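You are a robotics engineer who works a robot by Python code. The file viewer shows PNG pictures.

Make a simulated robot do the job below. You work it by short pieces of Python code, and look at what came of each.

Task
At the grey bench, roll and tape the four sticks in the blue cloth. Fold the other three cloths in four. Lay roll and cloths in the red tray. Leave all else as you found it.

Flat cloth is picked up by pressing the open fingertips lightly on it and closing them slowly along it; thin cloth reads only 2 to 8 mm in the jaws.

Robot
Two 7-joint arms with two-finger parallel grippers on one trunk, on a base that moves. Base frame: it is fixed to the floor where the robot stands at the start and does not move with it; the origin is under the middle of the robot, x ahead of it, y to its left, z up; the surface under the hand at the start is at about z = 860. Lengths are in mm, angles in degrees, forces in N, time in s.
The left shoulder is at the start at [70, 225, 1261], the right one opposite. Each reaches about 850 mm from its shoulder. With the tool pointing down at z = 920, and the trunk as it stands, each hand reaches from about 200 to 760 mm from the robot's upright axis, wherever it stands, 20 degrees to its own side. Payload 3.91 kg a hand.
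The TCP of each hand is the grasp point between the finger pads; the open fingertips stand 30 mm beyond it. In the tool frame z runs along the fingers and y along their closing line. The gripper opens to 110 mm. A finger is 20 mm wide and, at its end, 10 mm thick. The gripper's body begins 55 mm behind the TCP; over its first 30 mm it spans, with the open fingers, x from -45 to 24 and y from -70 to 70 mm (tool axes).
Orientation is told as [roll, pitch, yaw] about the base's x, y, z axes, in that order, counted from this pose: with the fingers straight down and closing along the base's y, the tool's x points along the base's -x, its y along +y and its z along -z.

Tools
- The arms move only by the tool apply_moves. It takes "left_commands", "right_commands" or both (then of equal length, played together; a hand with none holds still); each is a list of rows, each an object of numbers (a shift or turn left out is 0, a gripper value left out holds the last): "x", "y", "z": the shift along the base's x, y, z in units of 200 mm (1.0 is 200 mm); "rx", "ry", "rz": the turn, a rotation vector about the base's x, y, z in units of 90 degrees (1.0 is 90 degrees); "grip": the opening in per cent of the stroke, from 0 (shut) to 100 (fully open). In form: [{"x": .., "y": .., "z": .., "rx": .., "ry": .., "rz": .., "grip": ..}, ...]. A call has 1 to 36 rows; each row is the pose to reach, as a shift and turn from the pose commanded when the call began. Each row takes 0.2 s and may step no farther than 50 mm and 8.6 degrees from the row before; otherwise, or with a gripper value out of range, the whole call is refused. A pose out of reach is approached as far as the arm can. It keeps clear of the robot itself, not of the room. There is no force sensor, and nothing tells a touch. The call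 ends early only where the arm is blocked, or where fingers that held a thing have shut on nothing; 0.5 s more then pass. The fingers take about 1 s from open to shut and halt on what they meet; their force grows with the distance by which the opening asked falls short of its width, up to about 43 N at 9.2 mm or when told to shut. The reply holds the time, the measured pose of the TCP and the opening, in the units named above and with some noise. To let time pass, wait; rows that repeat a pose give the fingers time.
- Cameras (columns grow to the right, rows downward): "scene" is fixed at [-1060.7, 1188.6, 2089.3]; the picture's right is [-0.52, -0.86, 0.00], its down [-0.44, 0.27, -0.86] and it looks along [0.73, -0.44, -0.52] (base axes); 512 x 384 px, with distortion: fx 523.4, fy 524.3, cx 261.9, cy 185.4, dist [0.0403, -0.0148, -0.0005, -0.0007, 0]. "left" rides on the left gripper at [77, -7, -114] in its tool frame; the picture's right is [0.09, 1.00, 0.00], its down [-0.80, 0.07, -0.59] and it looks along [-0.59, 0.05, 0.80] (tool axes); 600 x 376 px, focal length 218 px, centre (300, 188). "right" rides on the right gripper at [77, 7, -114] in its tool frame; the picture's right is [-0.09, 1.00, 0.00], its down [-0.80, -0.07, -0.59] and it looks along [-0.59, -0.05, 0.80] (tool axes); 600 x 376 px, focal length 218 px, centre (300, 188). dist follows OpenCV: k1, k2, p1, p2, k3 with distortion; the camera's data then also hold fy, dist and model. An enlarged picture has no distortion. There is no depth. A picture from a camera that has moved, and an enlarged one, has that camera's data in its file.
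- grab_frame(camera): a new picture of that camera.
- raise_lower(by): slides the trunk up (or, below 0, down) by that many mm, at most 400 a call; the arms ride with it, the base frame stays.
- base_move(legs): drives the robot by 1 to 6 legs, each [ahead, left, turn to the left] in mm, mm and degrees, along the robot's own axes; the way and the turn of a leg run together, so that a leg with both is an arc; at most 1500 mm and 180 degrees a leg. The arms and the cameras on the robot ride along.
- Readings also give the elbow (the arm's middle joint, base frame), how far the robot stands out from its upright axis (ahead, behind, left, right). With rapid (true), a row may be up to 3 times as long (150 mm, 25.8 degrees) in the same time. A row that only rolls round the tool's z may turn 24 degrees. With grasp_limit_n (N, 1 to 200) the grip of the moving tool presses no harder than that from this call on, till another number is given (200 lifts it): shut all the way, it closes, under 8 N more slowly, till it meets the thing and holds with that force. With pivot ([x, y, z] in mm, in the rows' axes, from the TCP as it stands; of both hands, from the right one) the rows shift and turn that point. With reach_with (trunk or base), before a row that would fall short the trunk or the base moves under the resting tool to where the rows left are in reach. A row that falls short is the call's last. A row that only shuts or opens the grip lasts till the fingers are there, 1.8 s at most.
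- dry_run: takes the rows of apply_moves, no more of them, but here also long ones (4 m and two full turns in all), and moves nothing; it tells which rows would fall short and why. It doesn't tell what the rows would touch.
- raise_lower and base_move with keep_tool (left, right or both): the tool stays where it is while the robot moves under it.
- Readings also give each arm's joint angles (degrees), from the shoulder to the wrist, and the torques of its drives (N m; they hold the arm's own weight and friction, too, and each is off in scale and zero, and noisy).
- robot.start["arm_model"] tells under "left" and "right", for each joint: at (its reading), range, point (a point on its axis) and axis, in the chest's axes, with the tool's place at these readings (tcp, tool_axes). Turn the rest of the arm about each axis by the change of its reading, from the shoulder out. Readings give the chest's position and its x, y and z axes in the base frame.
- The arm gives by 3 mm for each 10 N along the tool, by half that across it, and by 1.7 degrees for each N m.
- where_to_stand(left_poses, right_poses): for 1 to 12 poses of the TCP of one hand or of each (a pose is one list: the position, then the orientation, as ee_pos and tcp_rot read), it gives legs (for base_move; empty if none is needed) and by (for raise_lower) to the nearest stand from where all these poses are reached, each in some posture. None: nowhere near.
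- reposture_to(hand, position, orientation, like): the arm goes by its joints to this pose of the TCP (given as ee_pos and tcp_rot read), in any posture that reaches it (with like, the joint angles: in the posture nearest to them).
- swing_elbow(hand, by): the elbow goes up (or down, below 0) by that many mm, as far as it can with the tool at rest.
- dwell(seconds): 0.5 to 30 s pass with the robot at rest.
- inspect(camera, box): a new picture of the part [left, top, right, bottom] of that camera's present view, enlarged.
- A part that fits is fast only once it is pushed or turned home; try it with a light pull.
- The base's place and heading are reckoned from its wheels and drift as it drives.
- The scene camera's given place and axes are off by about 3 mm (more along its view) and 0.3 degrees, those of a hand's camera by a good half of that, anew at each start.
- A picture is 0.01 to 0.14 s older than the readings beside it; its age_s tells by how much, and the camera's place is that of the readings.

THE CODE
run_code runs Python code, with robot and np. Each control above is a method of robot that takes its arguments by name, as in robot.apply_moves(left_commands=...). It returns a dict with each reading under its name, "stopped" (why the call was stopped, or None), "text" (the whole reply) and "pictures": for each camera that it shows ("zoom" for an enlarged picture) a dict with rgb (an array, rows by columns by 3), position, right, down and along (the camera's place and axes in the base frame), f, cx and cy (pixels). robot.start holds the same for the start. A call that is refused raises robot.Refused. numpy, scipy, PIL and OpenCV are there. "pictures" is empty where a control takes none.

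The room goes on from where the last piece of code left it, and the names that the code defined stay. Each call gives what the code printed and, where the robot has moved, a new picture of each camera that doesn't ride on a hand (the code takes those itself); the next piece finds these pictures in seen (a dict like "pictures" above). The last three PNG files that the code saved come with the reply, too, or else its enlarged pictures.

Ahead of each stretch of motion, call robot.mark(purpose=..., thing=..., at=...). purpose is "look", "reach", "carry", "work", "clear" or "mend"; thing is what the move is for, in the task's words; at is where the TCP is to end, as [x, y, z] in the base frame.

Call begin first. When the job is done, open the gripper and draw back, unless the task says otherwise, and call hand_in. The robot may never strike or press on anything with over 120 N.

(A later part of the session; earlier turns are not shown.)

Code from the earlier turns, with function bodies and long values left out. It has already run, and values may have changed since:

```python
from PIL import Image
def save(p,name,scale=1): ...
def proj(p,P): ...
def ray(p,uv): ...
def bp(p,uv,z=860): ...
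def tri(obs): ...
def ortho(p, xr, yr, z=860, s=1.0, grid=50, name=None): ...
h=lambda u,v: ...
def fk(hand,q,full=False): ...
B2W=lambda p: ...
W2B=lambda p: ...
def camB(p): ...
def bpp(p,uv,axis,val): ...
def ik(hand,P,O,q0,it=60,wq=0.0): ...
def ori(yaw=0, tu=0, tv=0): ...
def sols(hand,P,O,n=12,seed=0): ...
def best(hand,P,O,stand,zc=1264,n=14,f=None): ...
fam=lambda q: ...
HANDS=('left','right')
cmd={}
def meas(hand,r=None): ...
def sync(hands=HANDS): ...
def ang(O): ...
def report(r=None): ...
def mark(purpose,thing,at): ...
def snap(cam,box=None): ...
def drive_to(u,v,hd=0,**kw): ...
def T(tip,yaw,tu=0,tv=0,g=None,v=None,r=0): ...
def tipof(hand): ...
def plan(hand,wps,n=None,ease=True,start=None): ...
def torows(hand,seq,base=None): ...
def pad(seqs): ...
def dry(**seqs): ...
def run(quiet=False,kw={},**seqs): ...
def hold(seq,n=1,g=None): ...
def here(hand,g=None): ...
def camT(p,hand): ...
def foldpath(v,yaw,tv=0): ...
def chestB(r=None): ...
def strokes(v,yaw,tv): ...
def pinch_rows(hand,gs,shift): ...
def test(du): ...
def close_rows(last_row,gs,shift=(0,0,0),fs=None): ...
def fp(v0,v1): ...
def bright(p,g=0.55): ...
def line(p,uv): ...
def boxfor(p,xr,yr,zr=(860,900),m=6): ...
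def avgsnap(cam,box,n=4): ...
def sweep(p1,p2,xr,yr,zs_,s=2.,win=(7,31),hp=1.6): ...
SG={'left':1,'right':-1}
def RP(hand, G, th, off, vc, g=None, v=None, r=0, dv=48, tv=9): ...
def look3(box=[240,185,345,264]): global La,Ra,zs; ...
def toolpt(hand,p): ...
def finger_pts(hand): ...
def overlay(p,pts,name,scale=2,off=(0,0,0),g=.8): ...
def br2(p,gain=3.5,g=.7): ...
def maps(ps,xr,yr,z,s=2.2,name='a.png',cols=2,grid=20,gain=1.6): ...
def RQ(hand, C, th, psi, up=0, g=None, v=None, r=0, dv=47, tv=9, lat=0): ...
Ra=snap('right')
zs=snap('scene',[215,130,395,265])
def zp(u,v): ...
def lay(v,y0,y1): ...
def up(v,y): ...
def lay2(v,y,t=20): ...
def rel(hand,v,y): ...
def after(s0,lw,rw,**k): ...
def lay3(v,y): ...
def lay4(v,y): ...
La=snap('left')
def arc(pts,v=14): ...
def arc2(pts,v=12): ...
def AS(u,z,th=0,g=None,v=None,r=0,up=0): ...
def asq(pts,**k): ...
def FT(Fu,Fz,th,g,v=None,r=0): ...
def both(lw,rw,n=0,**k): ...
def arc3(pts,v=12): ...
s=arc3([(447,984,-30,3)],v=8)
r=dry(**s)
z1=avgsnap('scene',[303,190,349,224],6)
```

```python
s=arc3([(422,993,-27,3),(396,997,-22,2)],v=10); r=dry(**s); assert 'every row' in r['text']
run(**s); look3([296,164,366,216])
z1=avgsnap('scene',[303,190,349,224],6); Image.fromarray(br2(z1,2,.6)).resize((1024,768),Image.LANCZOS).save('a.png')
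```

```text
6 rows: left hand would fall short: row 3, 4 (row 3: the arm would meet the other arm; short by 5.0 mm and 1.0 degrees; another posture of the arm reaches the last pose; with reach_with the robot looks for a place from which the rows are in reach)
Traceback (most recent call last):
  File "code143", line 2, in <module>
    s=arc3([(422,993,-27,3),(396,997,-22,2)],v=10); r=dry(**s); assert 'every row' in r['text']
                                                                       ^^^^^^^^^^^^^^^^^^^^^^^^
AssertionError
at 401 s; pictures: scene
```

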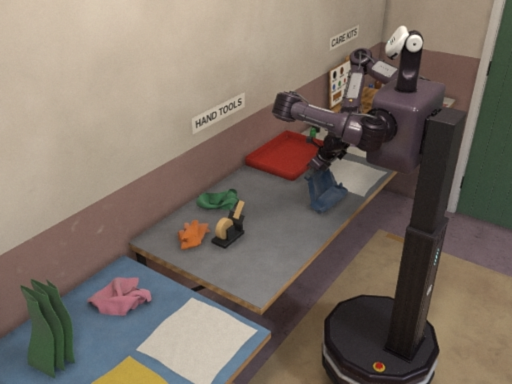

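```python
s=arc3([(422,993,-21,3),(396,997,-12,2)],v=10); r=dry(**s); assert 'every row' in r['text']
r2=dry(**arc3([(422,993,-21,3),(396,997,-12,2),(360,990,-5,1),(325,955,0,0),(305,900,0,0),(300,880,-5,0)],v=20))
run(**s); look3([296,164,366,216])
z1=avgsnap('scene',[303,190,349,224],6); Image.fromarray(br2(z1,2,.6)).resize((1024,768),Image.LANCZOS).save('a.png')
```

```text
6 rows: every row is in reach
12 rows: every row is in reach
t 402.3 stopped None
left [ 392.  -152.6 1026.6] [180.  -12.1  -0.1] err [ 0.3 -0.1  0.3] w 2.5 q [ 106.   20. -115.  130.  -70.  -12.   17.]
right [ 387.6 -280.6 1026.8] [-180.   -11.8   -0.1] err [-0.2  0.4  0.5] w 2.5 q [ 105.   22. -114.  131.  -70.  -13.   17.]
stand [  58.  -215.5] -0.1 chest z 1335.5
at 402 s; pictures: scene, b.png, c.png, a.png
```

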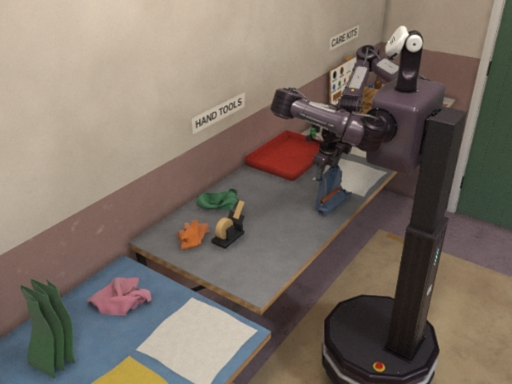

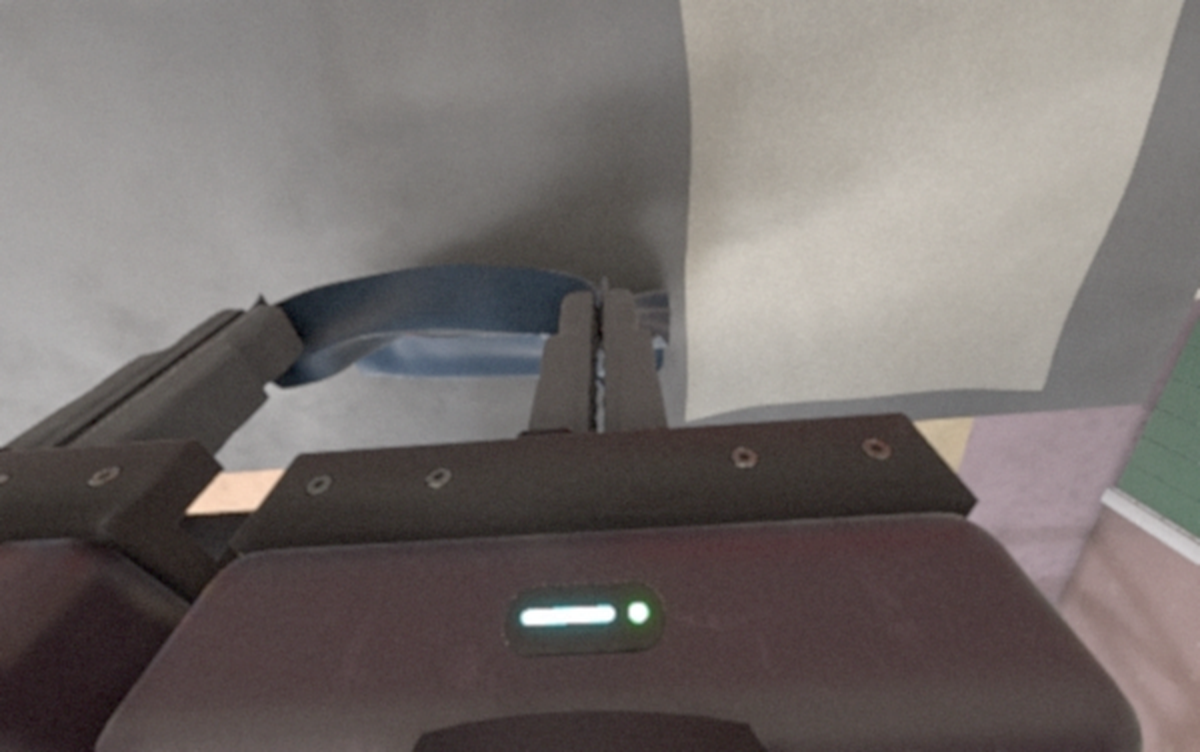

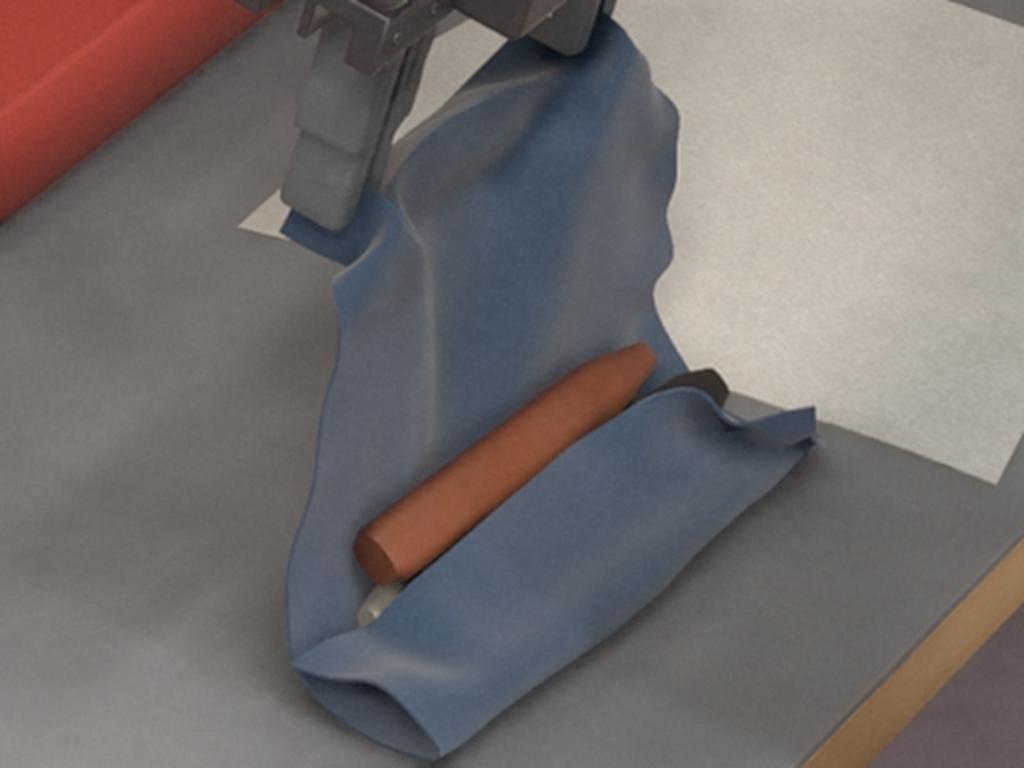

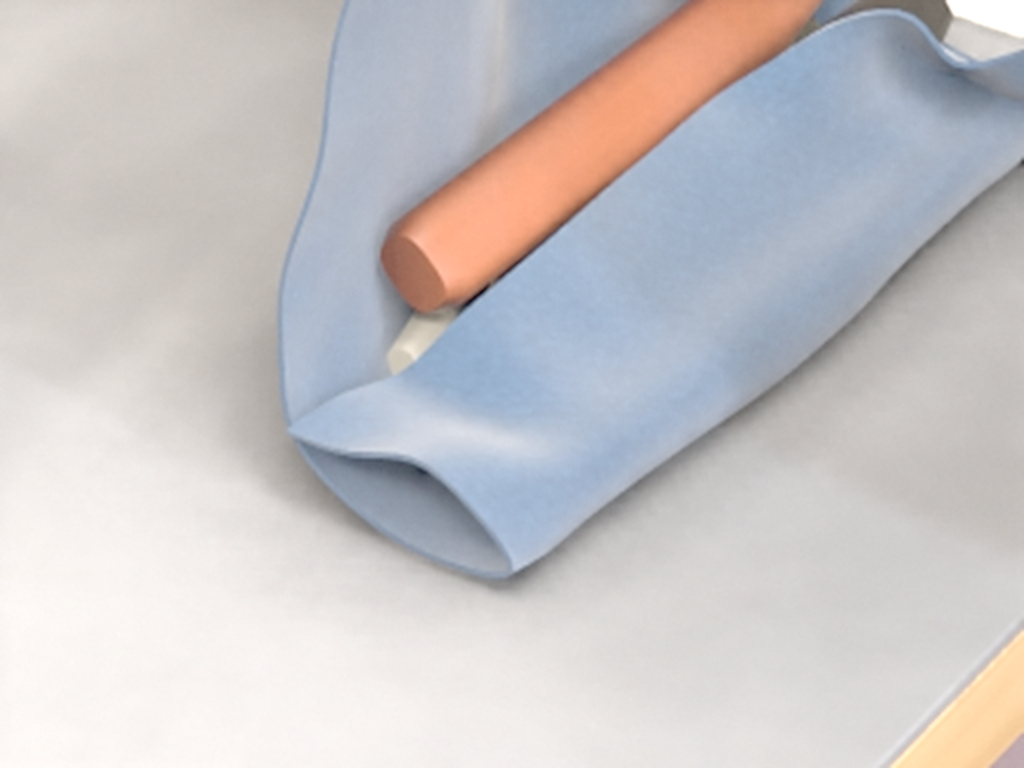

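```python
print('red L',bpp(zs,h(373,558),1,-144),'red R',bpp(zs,h(650,352),1,-293))
print('white L',bpp(zs,h(366,617),1,-146),'black R',bpp(zs,h(722,385),1,-311))
print('inner hem',bpp(zs,h(293,663),1,-110),bpp(zs,h(500,505),1,-190),bpp(zs,h(600,425),1,-235))
print('near edge',[bp(zs,h(*q),866).round() for q in ((440,758),(520,700),(620,630),(720,540),(815,445))])
print('R cam near edge',bp(Ra,h(450,376),872))
```

```text
red L [ 368. -144.  896.] red R [ 356.6 -293.   894.8]
white L [ 369.9 -146.   873.9] black R [ 340.4 -311.   879.8]
inner hem [ 373.7 -110.   876.2] [ 351.7 -190.   895.9] [ 343.5 -235.   903.2]
near edge [array([ 323., -105.,  866.]), array([ 318., -144.,  866.]), array([ 312., -193.,  866.]), array([ 310., -253.,  866.]), array([ 311., -317.,  866.])]
R cam near edge [ 318.9 -163.   872. ]
at 402 s; pictures: none, as the robot has not moved
```

```python
mark('mend','blue cloth far hem',[505,-152,896])
s=arc3([(436,981,-10,2),(471,950,-6,3),(494,911,-2,3),(503,880,0,3.5),(504,866,0,3.5)],v=16); r=dry(**s); assert 'every row' in r['text']
run(**s); look3([288,172,358,224])
maps([zs],(280,540),(-350,-80),872,s=3,name='a.png',gain=1.3,cols=1)
```

```text
13 rows: every row is in reach
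t 405.4 stopped None
left [ 507.5 -152.8  896.3] [179.9   0.    0.2] err [-0.  -0.3  0.3] w 2.5 q [  90.   14. -124.   89.  -56.    0.  -15.]
right [ 500.2 -280.4  895.6] [-179.9   -0.    -0. ] err [-0.3  0.6 -0.4] w 2.5 q [  90.   16. -124.   91.  -56.   -1.  -15.]
stand [  58.  -215.5] -0.1 chest z 1336.4
at 405 s; pictures: scene, b.png, c.png, a.png
```

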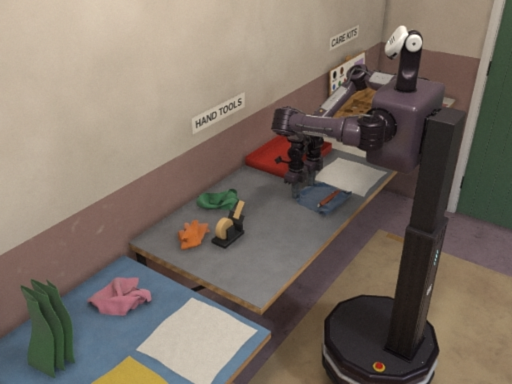

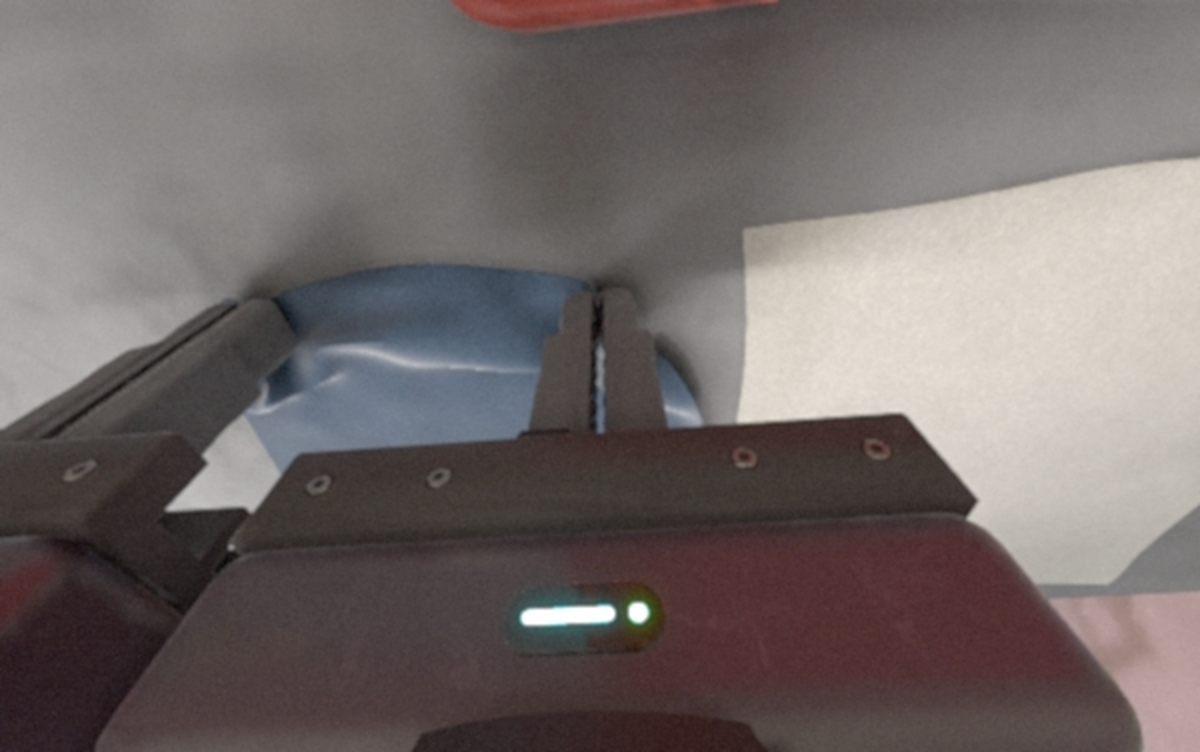

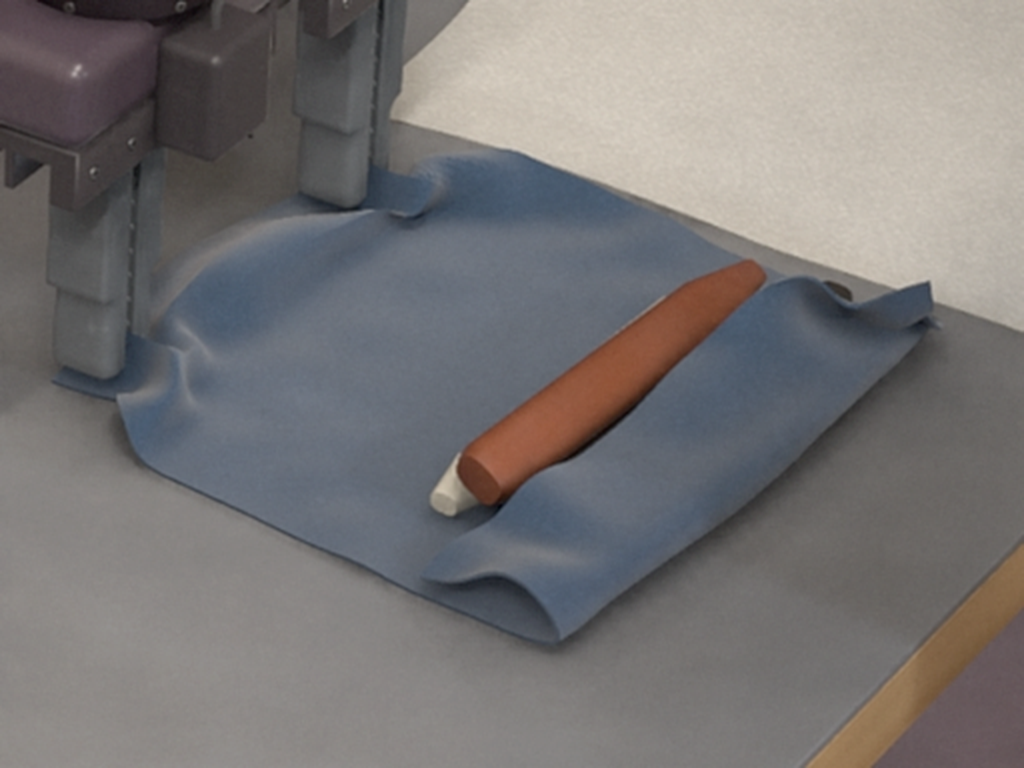

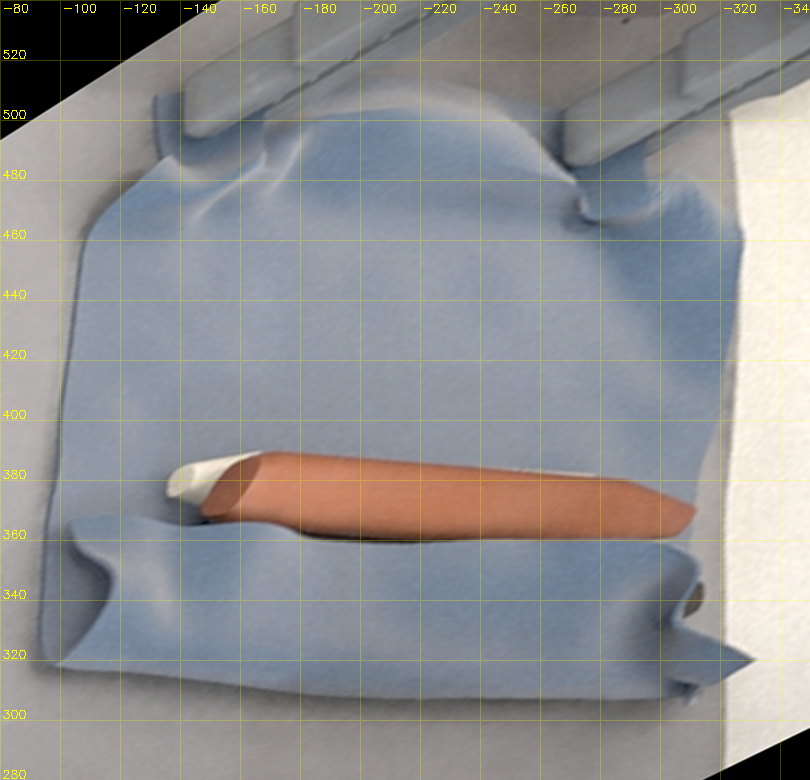

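```python
mark('mend','blue cloth near flap',[324,-210,950])
s0={k:[(cmd[k][0]+[2,0,0],cmd[k][1],18.),(cmd[k][0]+[5,SG[k]*3,1],cmd[k][1],26.),(cmd[k][0]+[6,SG[k]*4,2],cmd[k][1],26.)] for k in HANDS}
lw=[T([512,-149,915],-180,g=30,v=26,r=20),T([420,-170,945],-182,g=60,r=40),T([345,-210,925],-184,g=76)]
rw=[T([505,-285,915],180,g=28,v=26,r=20),T([490,-395,950],180,g=30,r=20),T([485,-405,955],180,g=30,v=4)]
s=after(s0,lw,rw); r=dry(**s); assert 'every row' in r['text']
run(**s); look3([298,180,362,228])
maps([La,Ra],(290,460),(-340,-80),882,s=2.9,name='b.png',gain=1.4,cols=2)
```

```text
13 rows: every row is in reach
t 409.5 stopped None
left [ 345.5 -209.4  955.1] [176.2   0.1  -0. ] err [0.5 0.6 0.1] w 76.5 q [  92.    8. -116.  117.  -66.   -9.   12.]
right [ 485.3 -405.   985.4] [-179.9    0.    -0.1] err [ 0.3 -0.   0.4] w 29.2 q [ 105.   41. -127.  111.  -61.    2.  -24.]
stand [  58.  -215.5] -0.1 chest z 1336.6
at 409 s; pictures: scene, a.png, c.png, b.png
```

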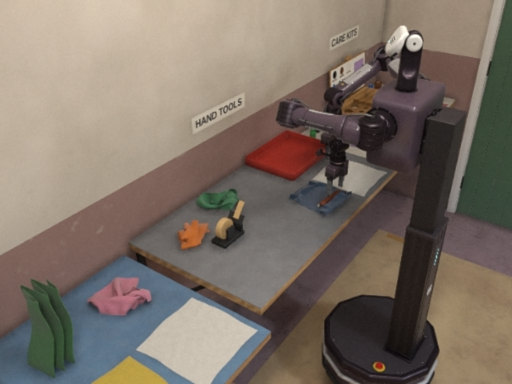

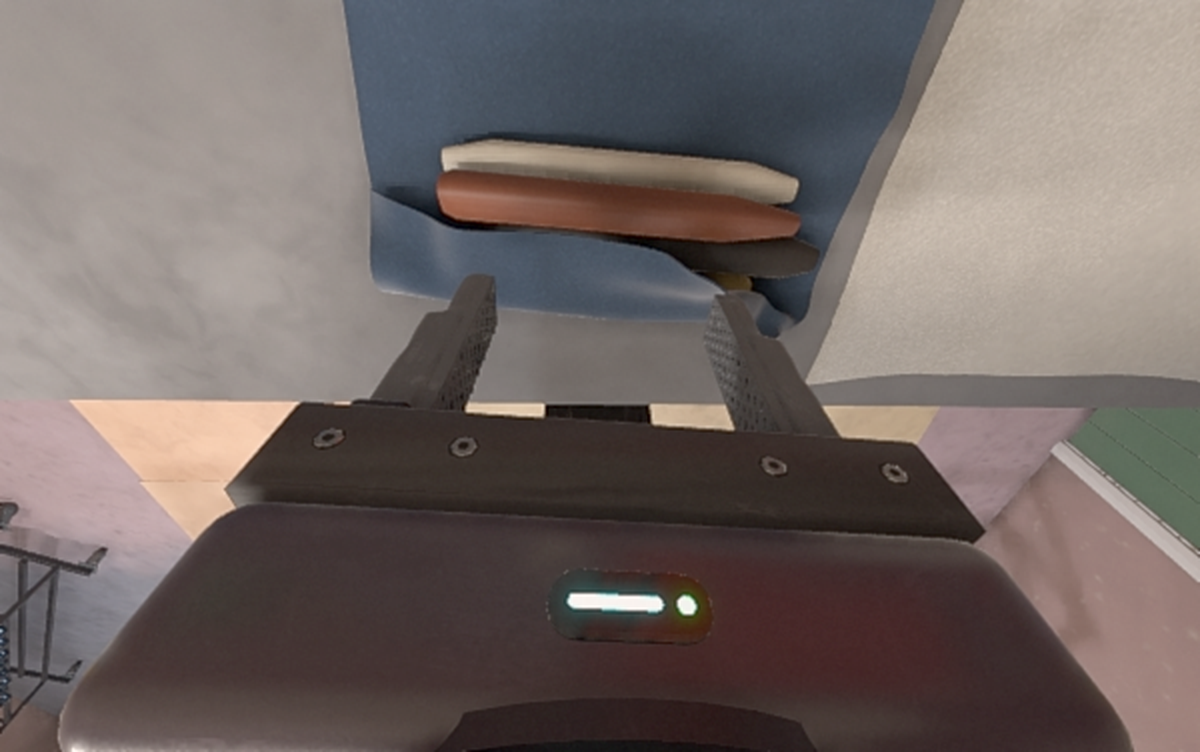

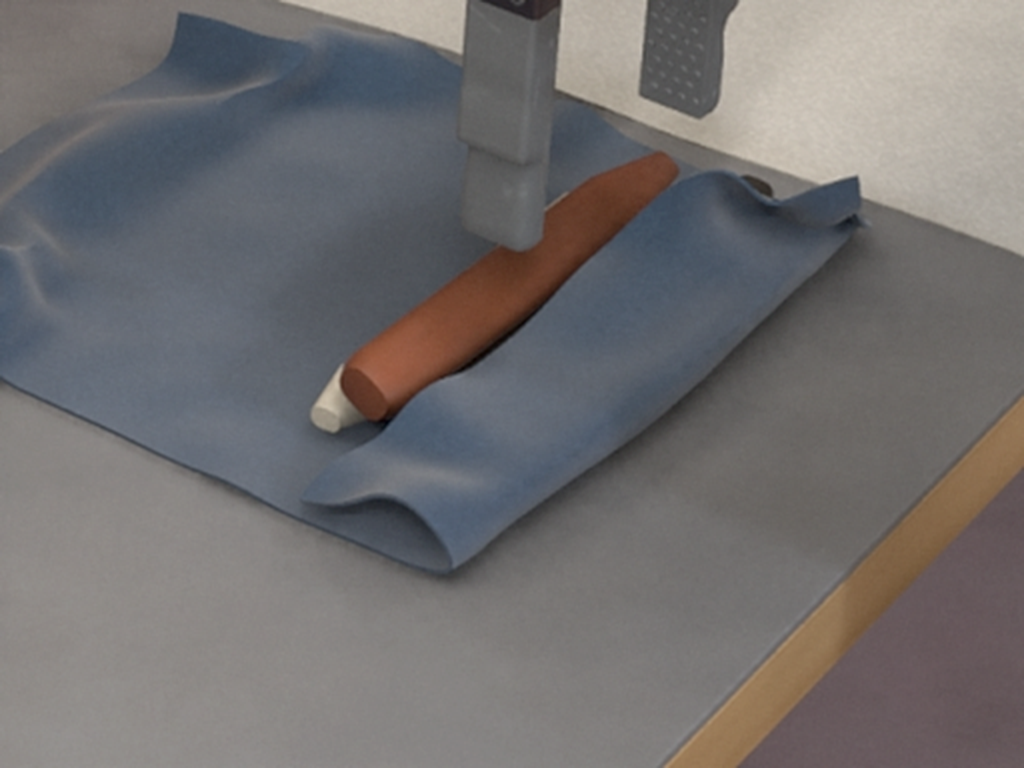

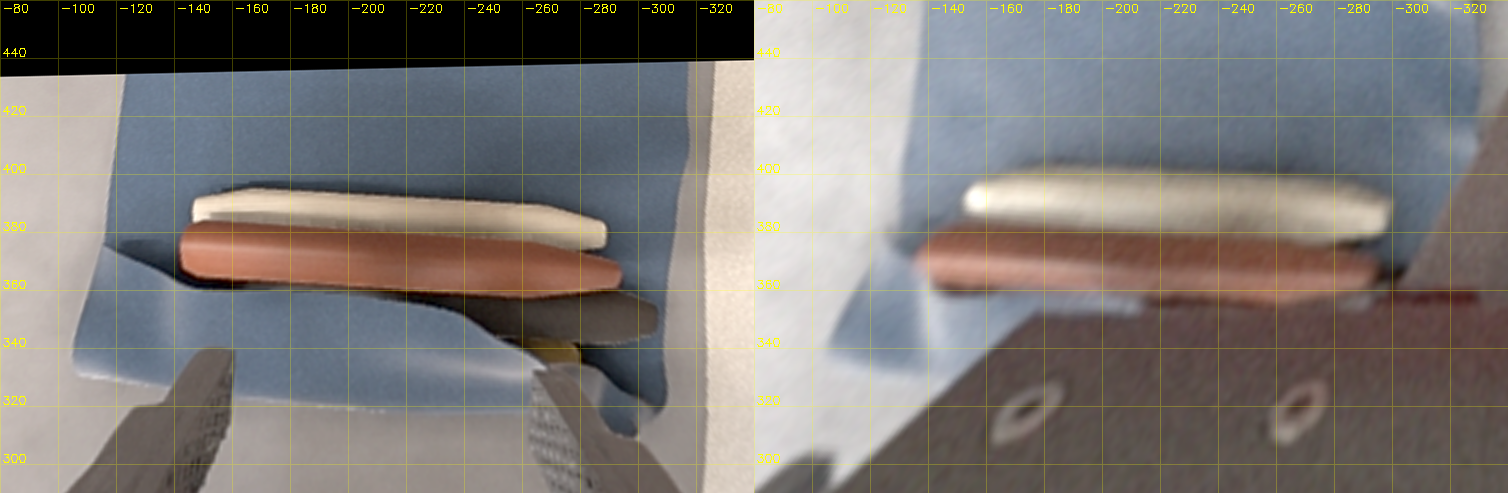

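```python
look3([285,160,355,213])
report()
```

```text
t 409.5 stopped None
left [ 345.5 -209.4  955.1] [176.2   0.1  -0. ] err [0.5 0.6 0.1] w 76.5 q [  92.    8. -116.  117.  -66.   -9.   12.]
right [ 485.3 -405.   985.4] [-179.9    0.    -0.1] err [ 0.3 -0.   0.4] w 29.2 q [ 105.   41. -127.  111.  -61.    2.  -24.]
stand [  58.  -215.5] -0.1 chest z 1336.6
at 409 s; pictures: a.png, b.png, c.png
```

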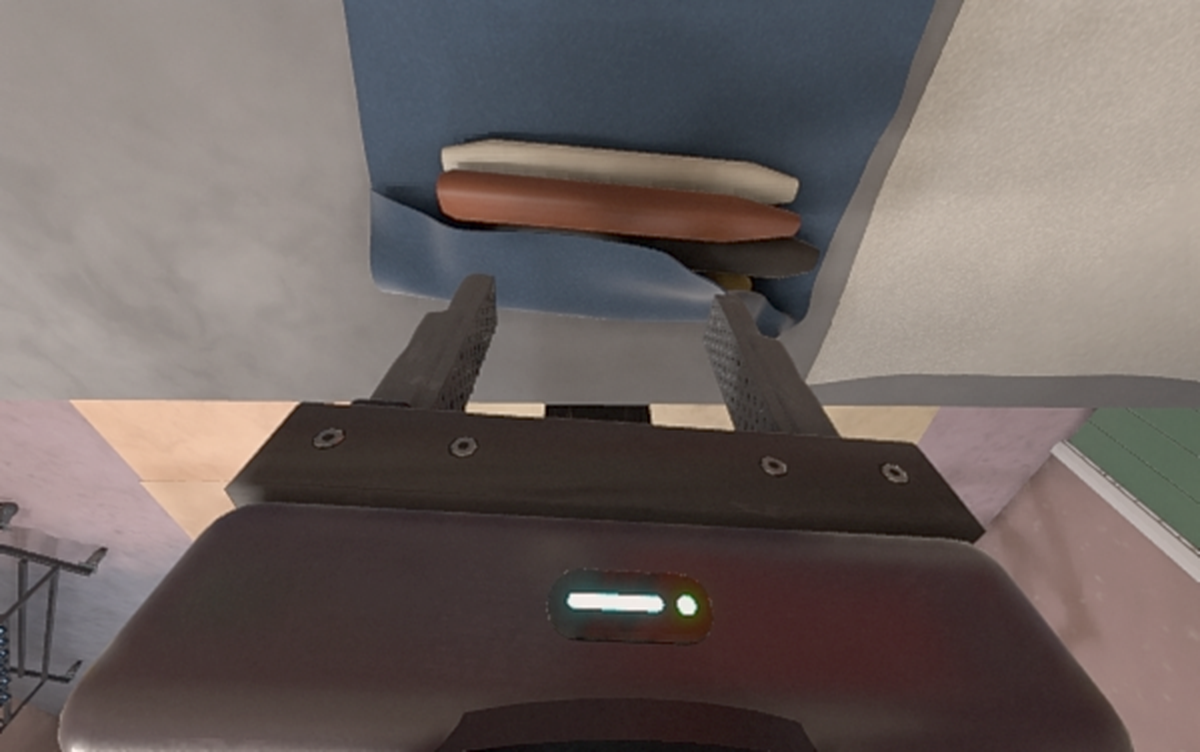

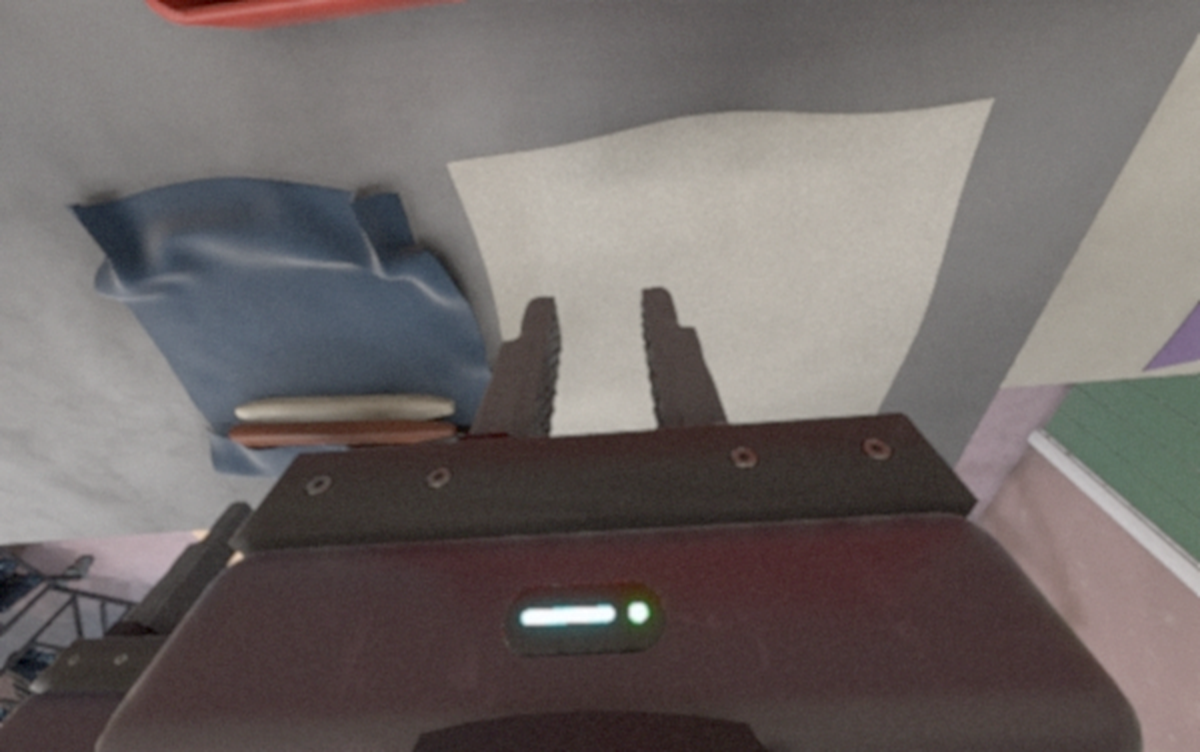

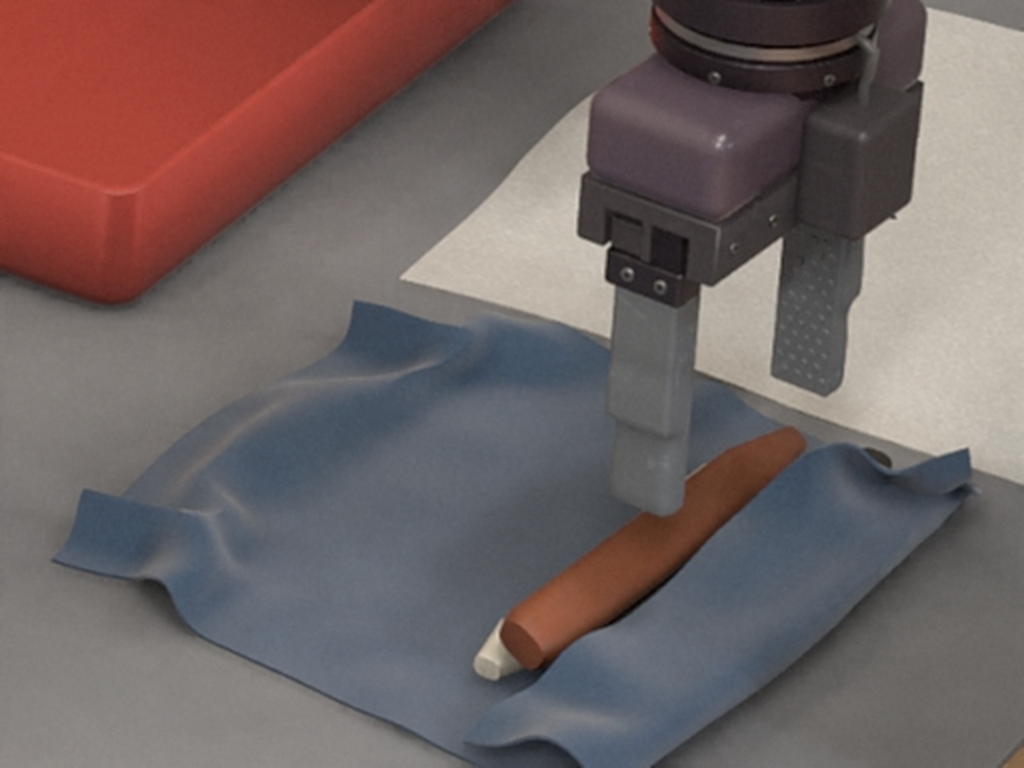

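```python
p=avgsnap('left',[170,50,430,190],4)
Image.fromarray(br2(p,1.8,.65)).resize((1300,int(1300*p['rgb'].shape[0]/p['rgb'].shape[1])),Image.LANCZOS).save('a.png')
maps([La],[280,440],[-350,-70],z=875,s=4,name='b.png',cols=1,grid=20,gain=1.6)
```

```text
at 409 s; pictures: a.png, b.png
```

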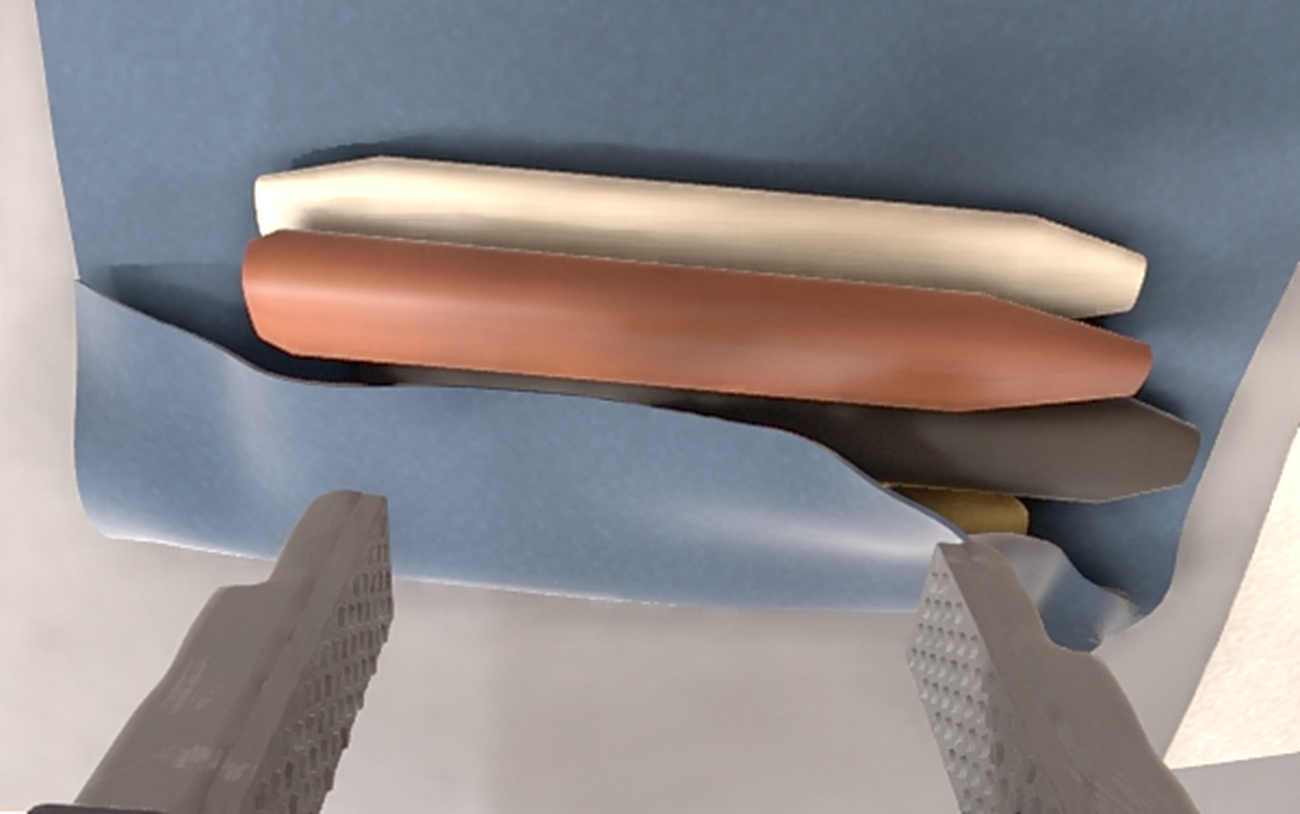

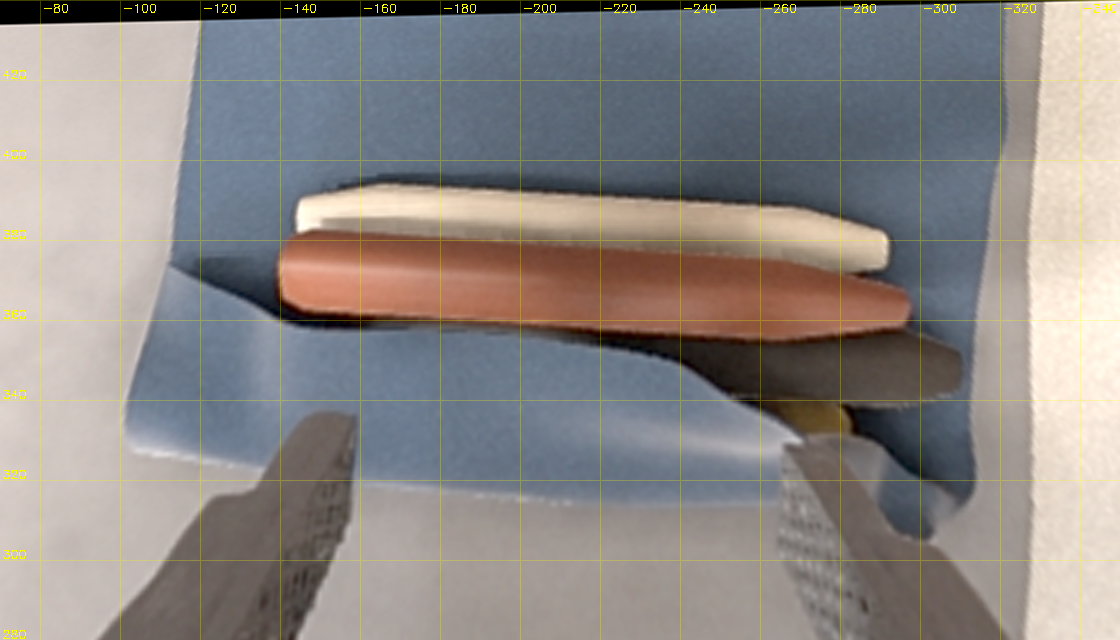

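```python
mark('reach','near flap of the blue cloth',[332,-210,910])
s=plan('left',[T([332,-210,897],-183.5,g=66,v=22,r=8),T([332,-210,880],-183.5,g=66,v=6)])
run(left=s,kw=dict(grasp_limit_n=15))
look3([285,160,355,213])
```

```text
t 411.0 stopped None
left [ 332.2 -208.8  910.1] [176.5   0.    0.2] err [0.2 1.2 0.1] w 67.3 q [  88.    6. -122.  114.  -61.  -15.   11.]
right [ 485.1 -404.5  984.9] [-179.9    0.    -0.1] err [ 0.1  0.5 -0.1] w 29.2 q [ 106.   41. -127.  111.  -61.    2.  -24.]
stand [  58.  -215.5] -0.1 chest z 1334.8
at 411 s; pictures: scene, a.png, b.png, c.png
```

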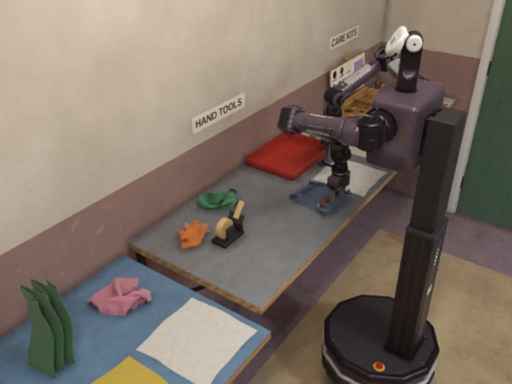

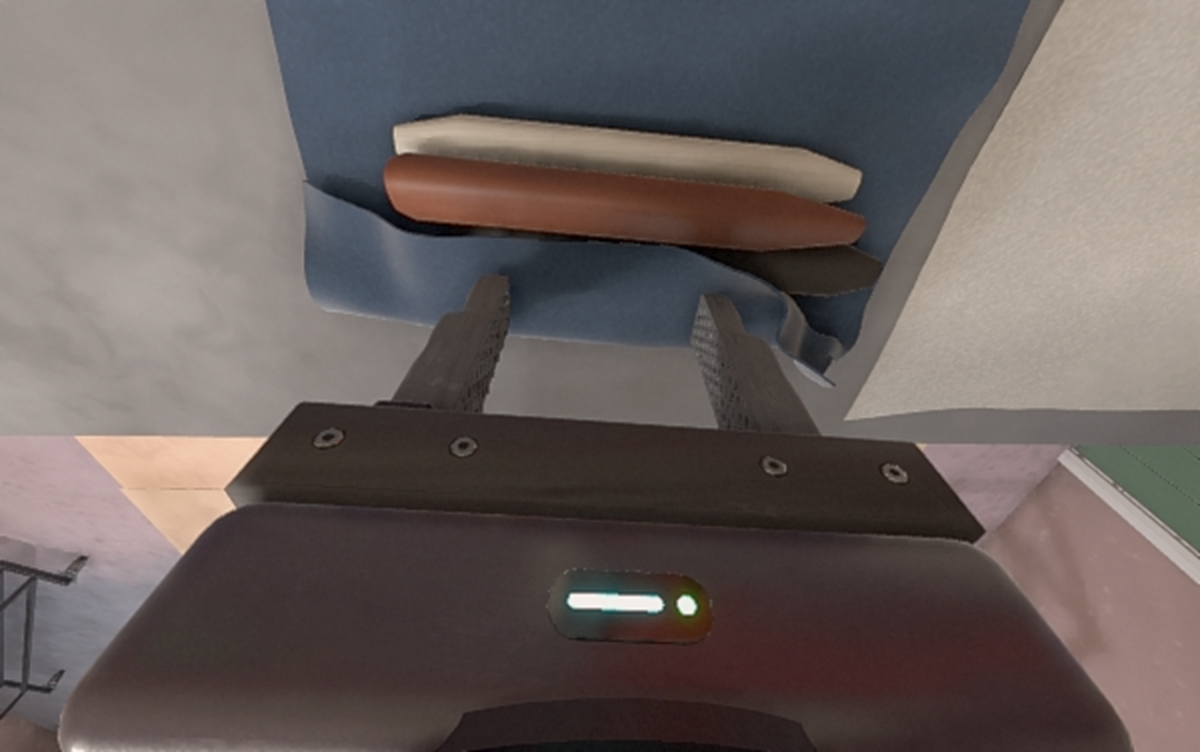

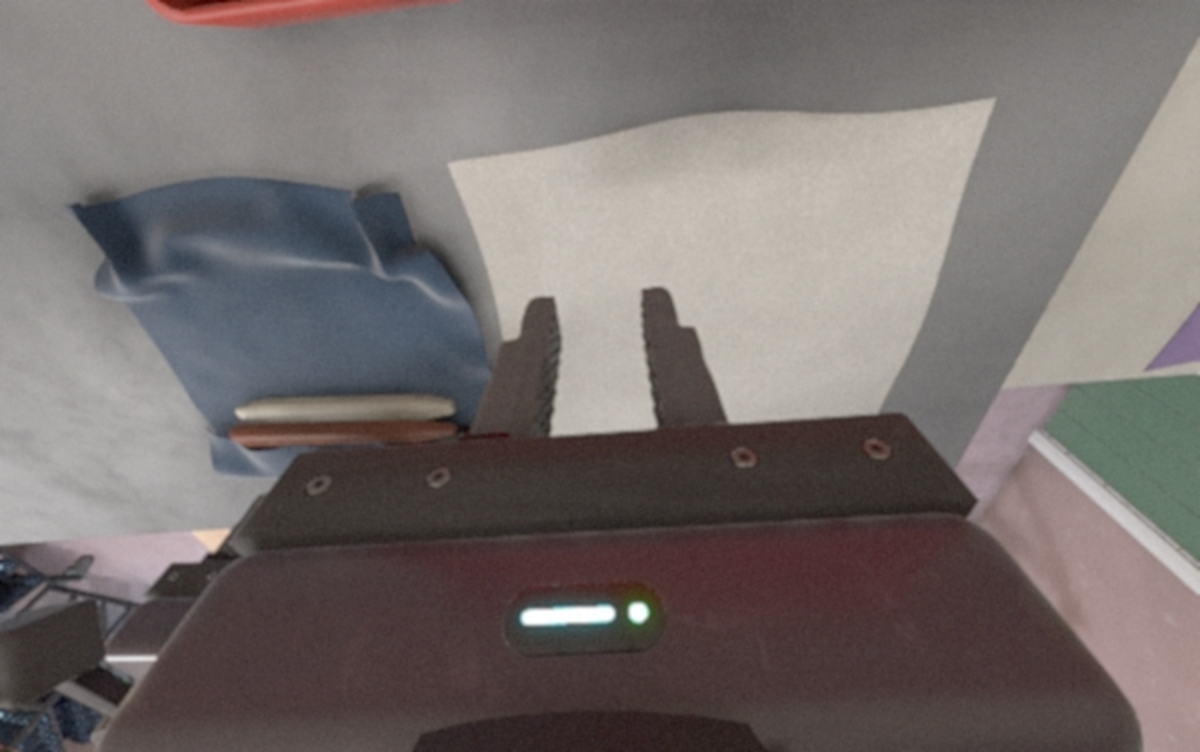

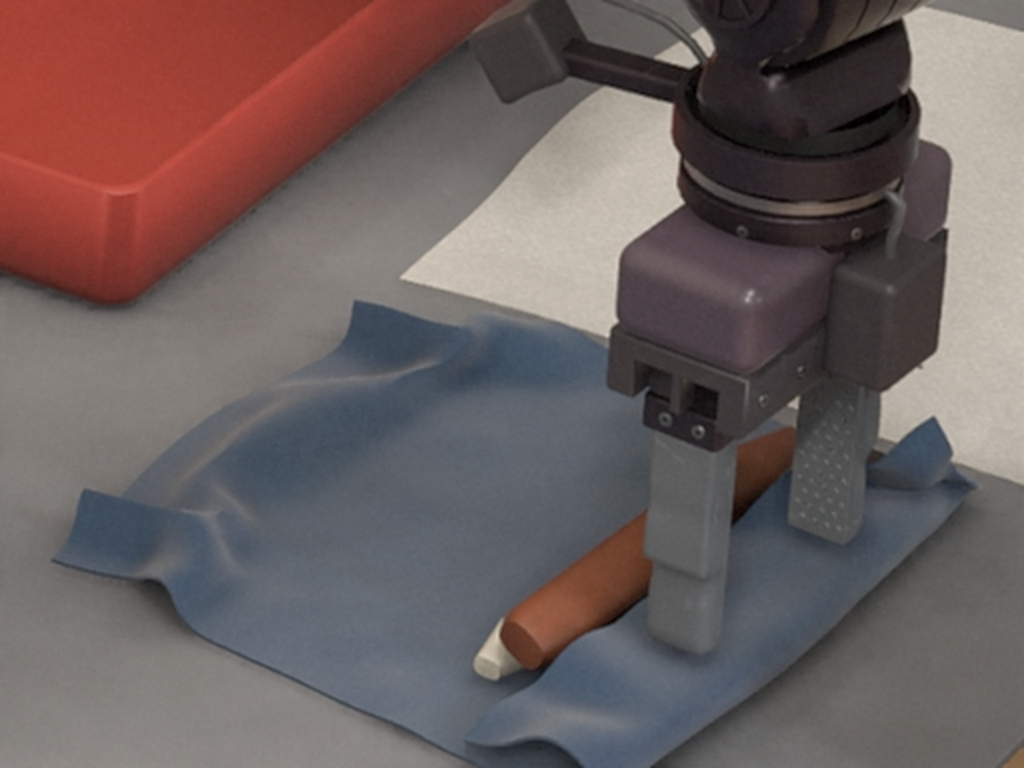

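```python
s=plan('left',[T([332,-210,877.8],-183.5,g=66,v=6)])
run(left=s)
La=snap('left'); zs=snap('scene',[305,180,355,217])
Image.fromarray(bright(La,.7)).resize((1200,752),Image.LANCZOS).save('a.png');Image.fromarray(bright(zs,.8)).resize((1024,768),Image.LANCZOS).save('c.png')
```

```text
t 412.2 stopped None
left [ 332.3 -209.5  907.6] [176.5   0.1   0.2] err [ 0.3  0.5 -0.2] w 66.3 q [  87.    6. -122.  113.  -61.  -15.   11.]
right [ 485.2 -404.5  984.9] [-179.9    0.    -0.1] err [ 0.2  0.5 -0.1] w 29.2 q [ 106.   41. -127.  111.  -61.    2.  -24.]
stand [  58.  -215.5] -0.1 chest z 1334.8
at 412 s; pictures: scene, a.png, c.png
```

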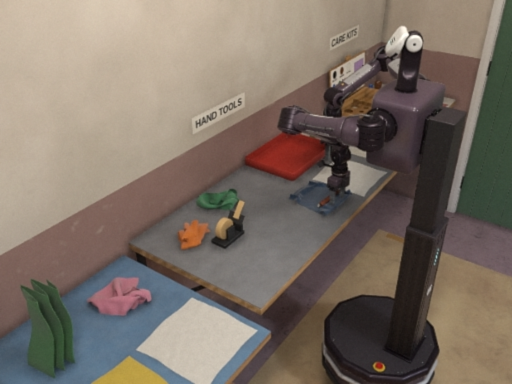

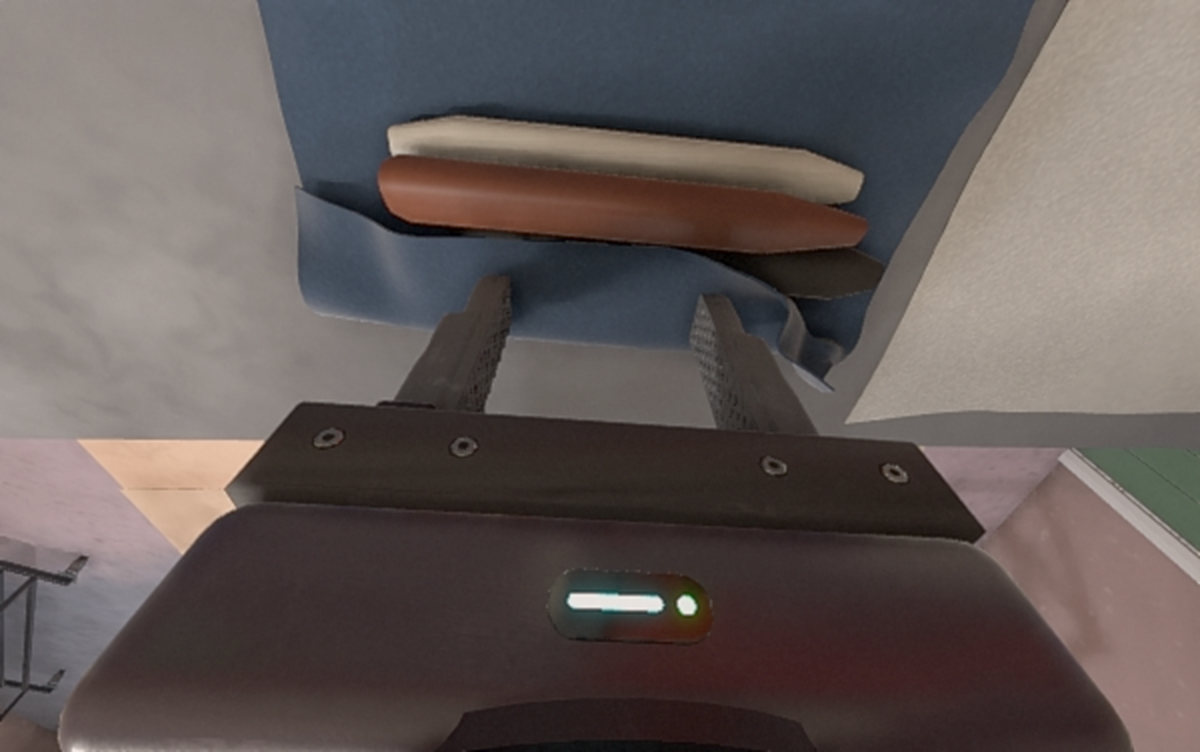

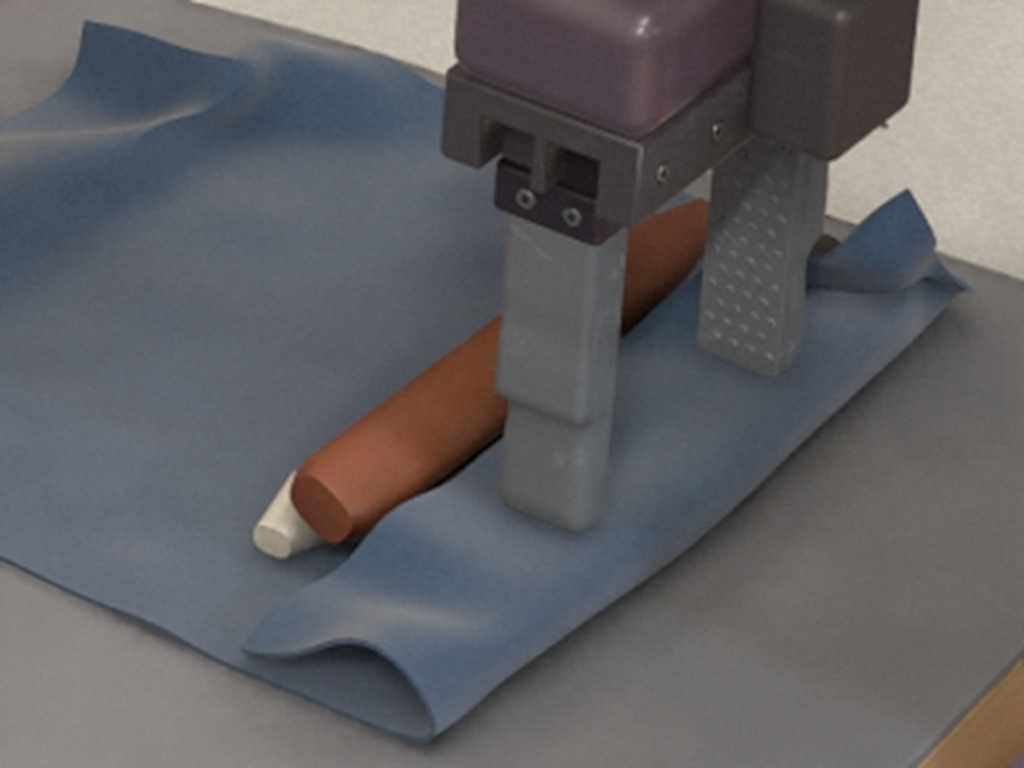

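```python
s=plan('left',[T([332,-210,875.5],-183.5,g=66,v=6)])
run(left=s)
La=snap('left'); zs=snap('scene',[305,180,355,217])
Image.fromarray(bright(La,.7)).resize((1200,752),Image.LANCZOS).save('a.png');Image.fromarray(bright(zs,.8)).resize((1024,768),Image.LANCZOS).save('c.png')
```

```text
t 412.8 stopped None
left [ 332.8 -209.6  906.5] [176.5   0.1   0.2] err [0.8 0.4 1. ] w 66.3 q [  87.    6. -122.  113.  -61.  -15.   11.]
right [ 485.  -404.6  985. ] [-179.9    0.    -0.1] err [0.  0.4 0. ] w 29.2 q [ 106.   41. -127.  111.  -61.    2.  -24.]
stand [  58.  -215.5] -0.1 chest z 1334.9
at 413 s; pictures: scene, a.png, c.png
```

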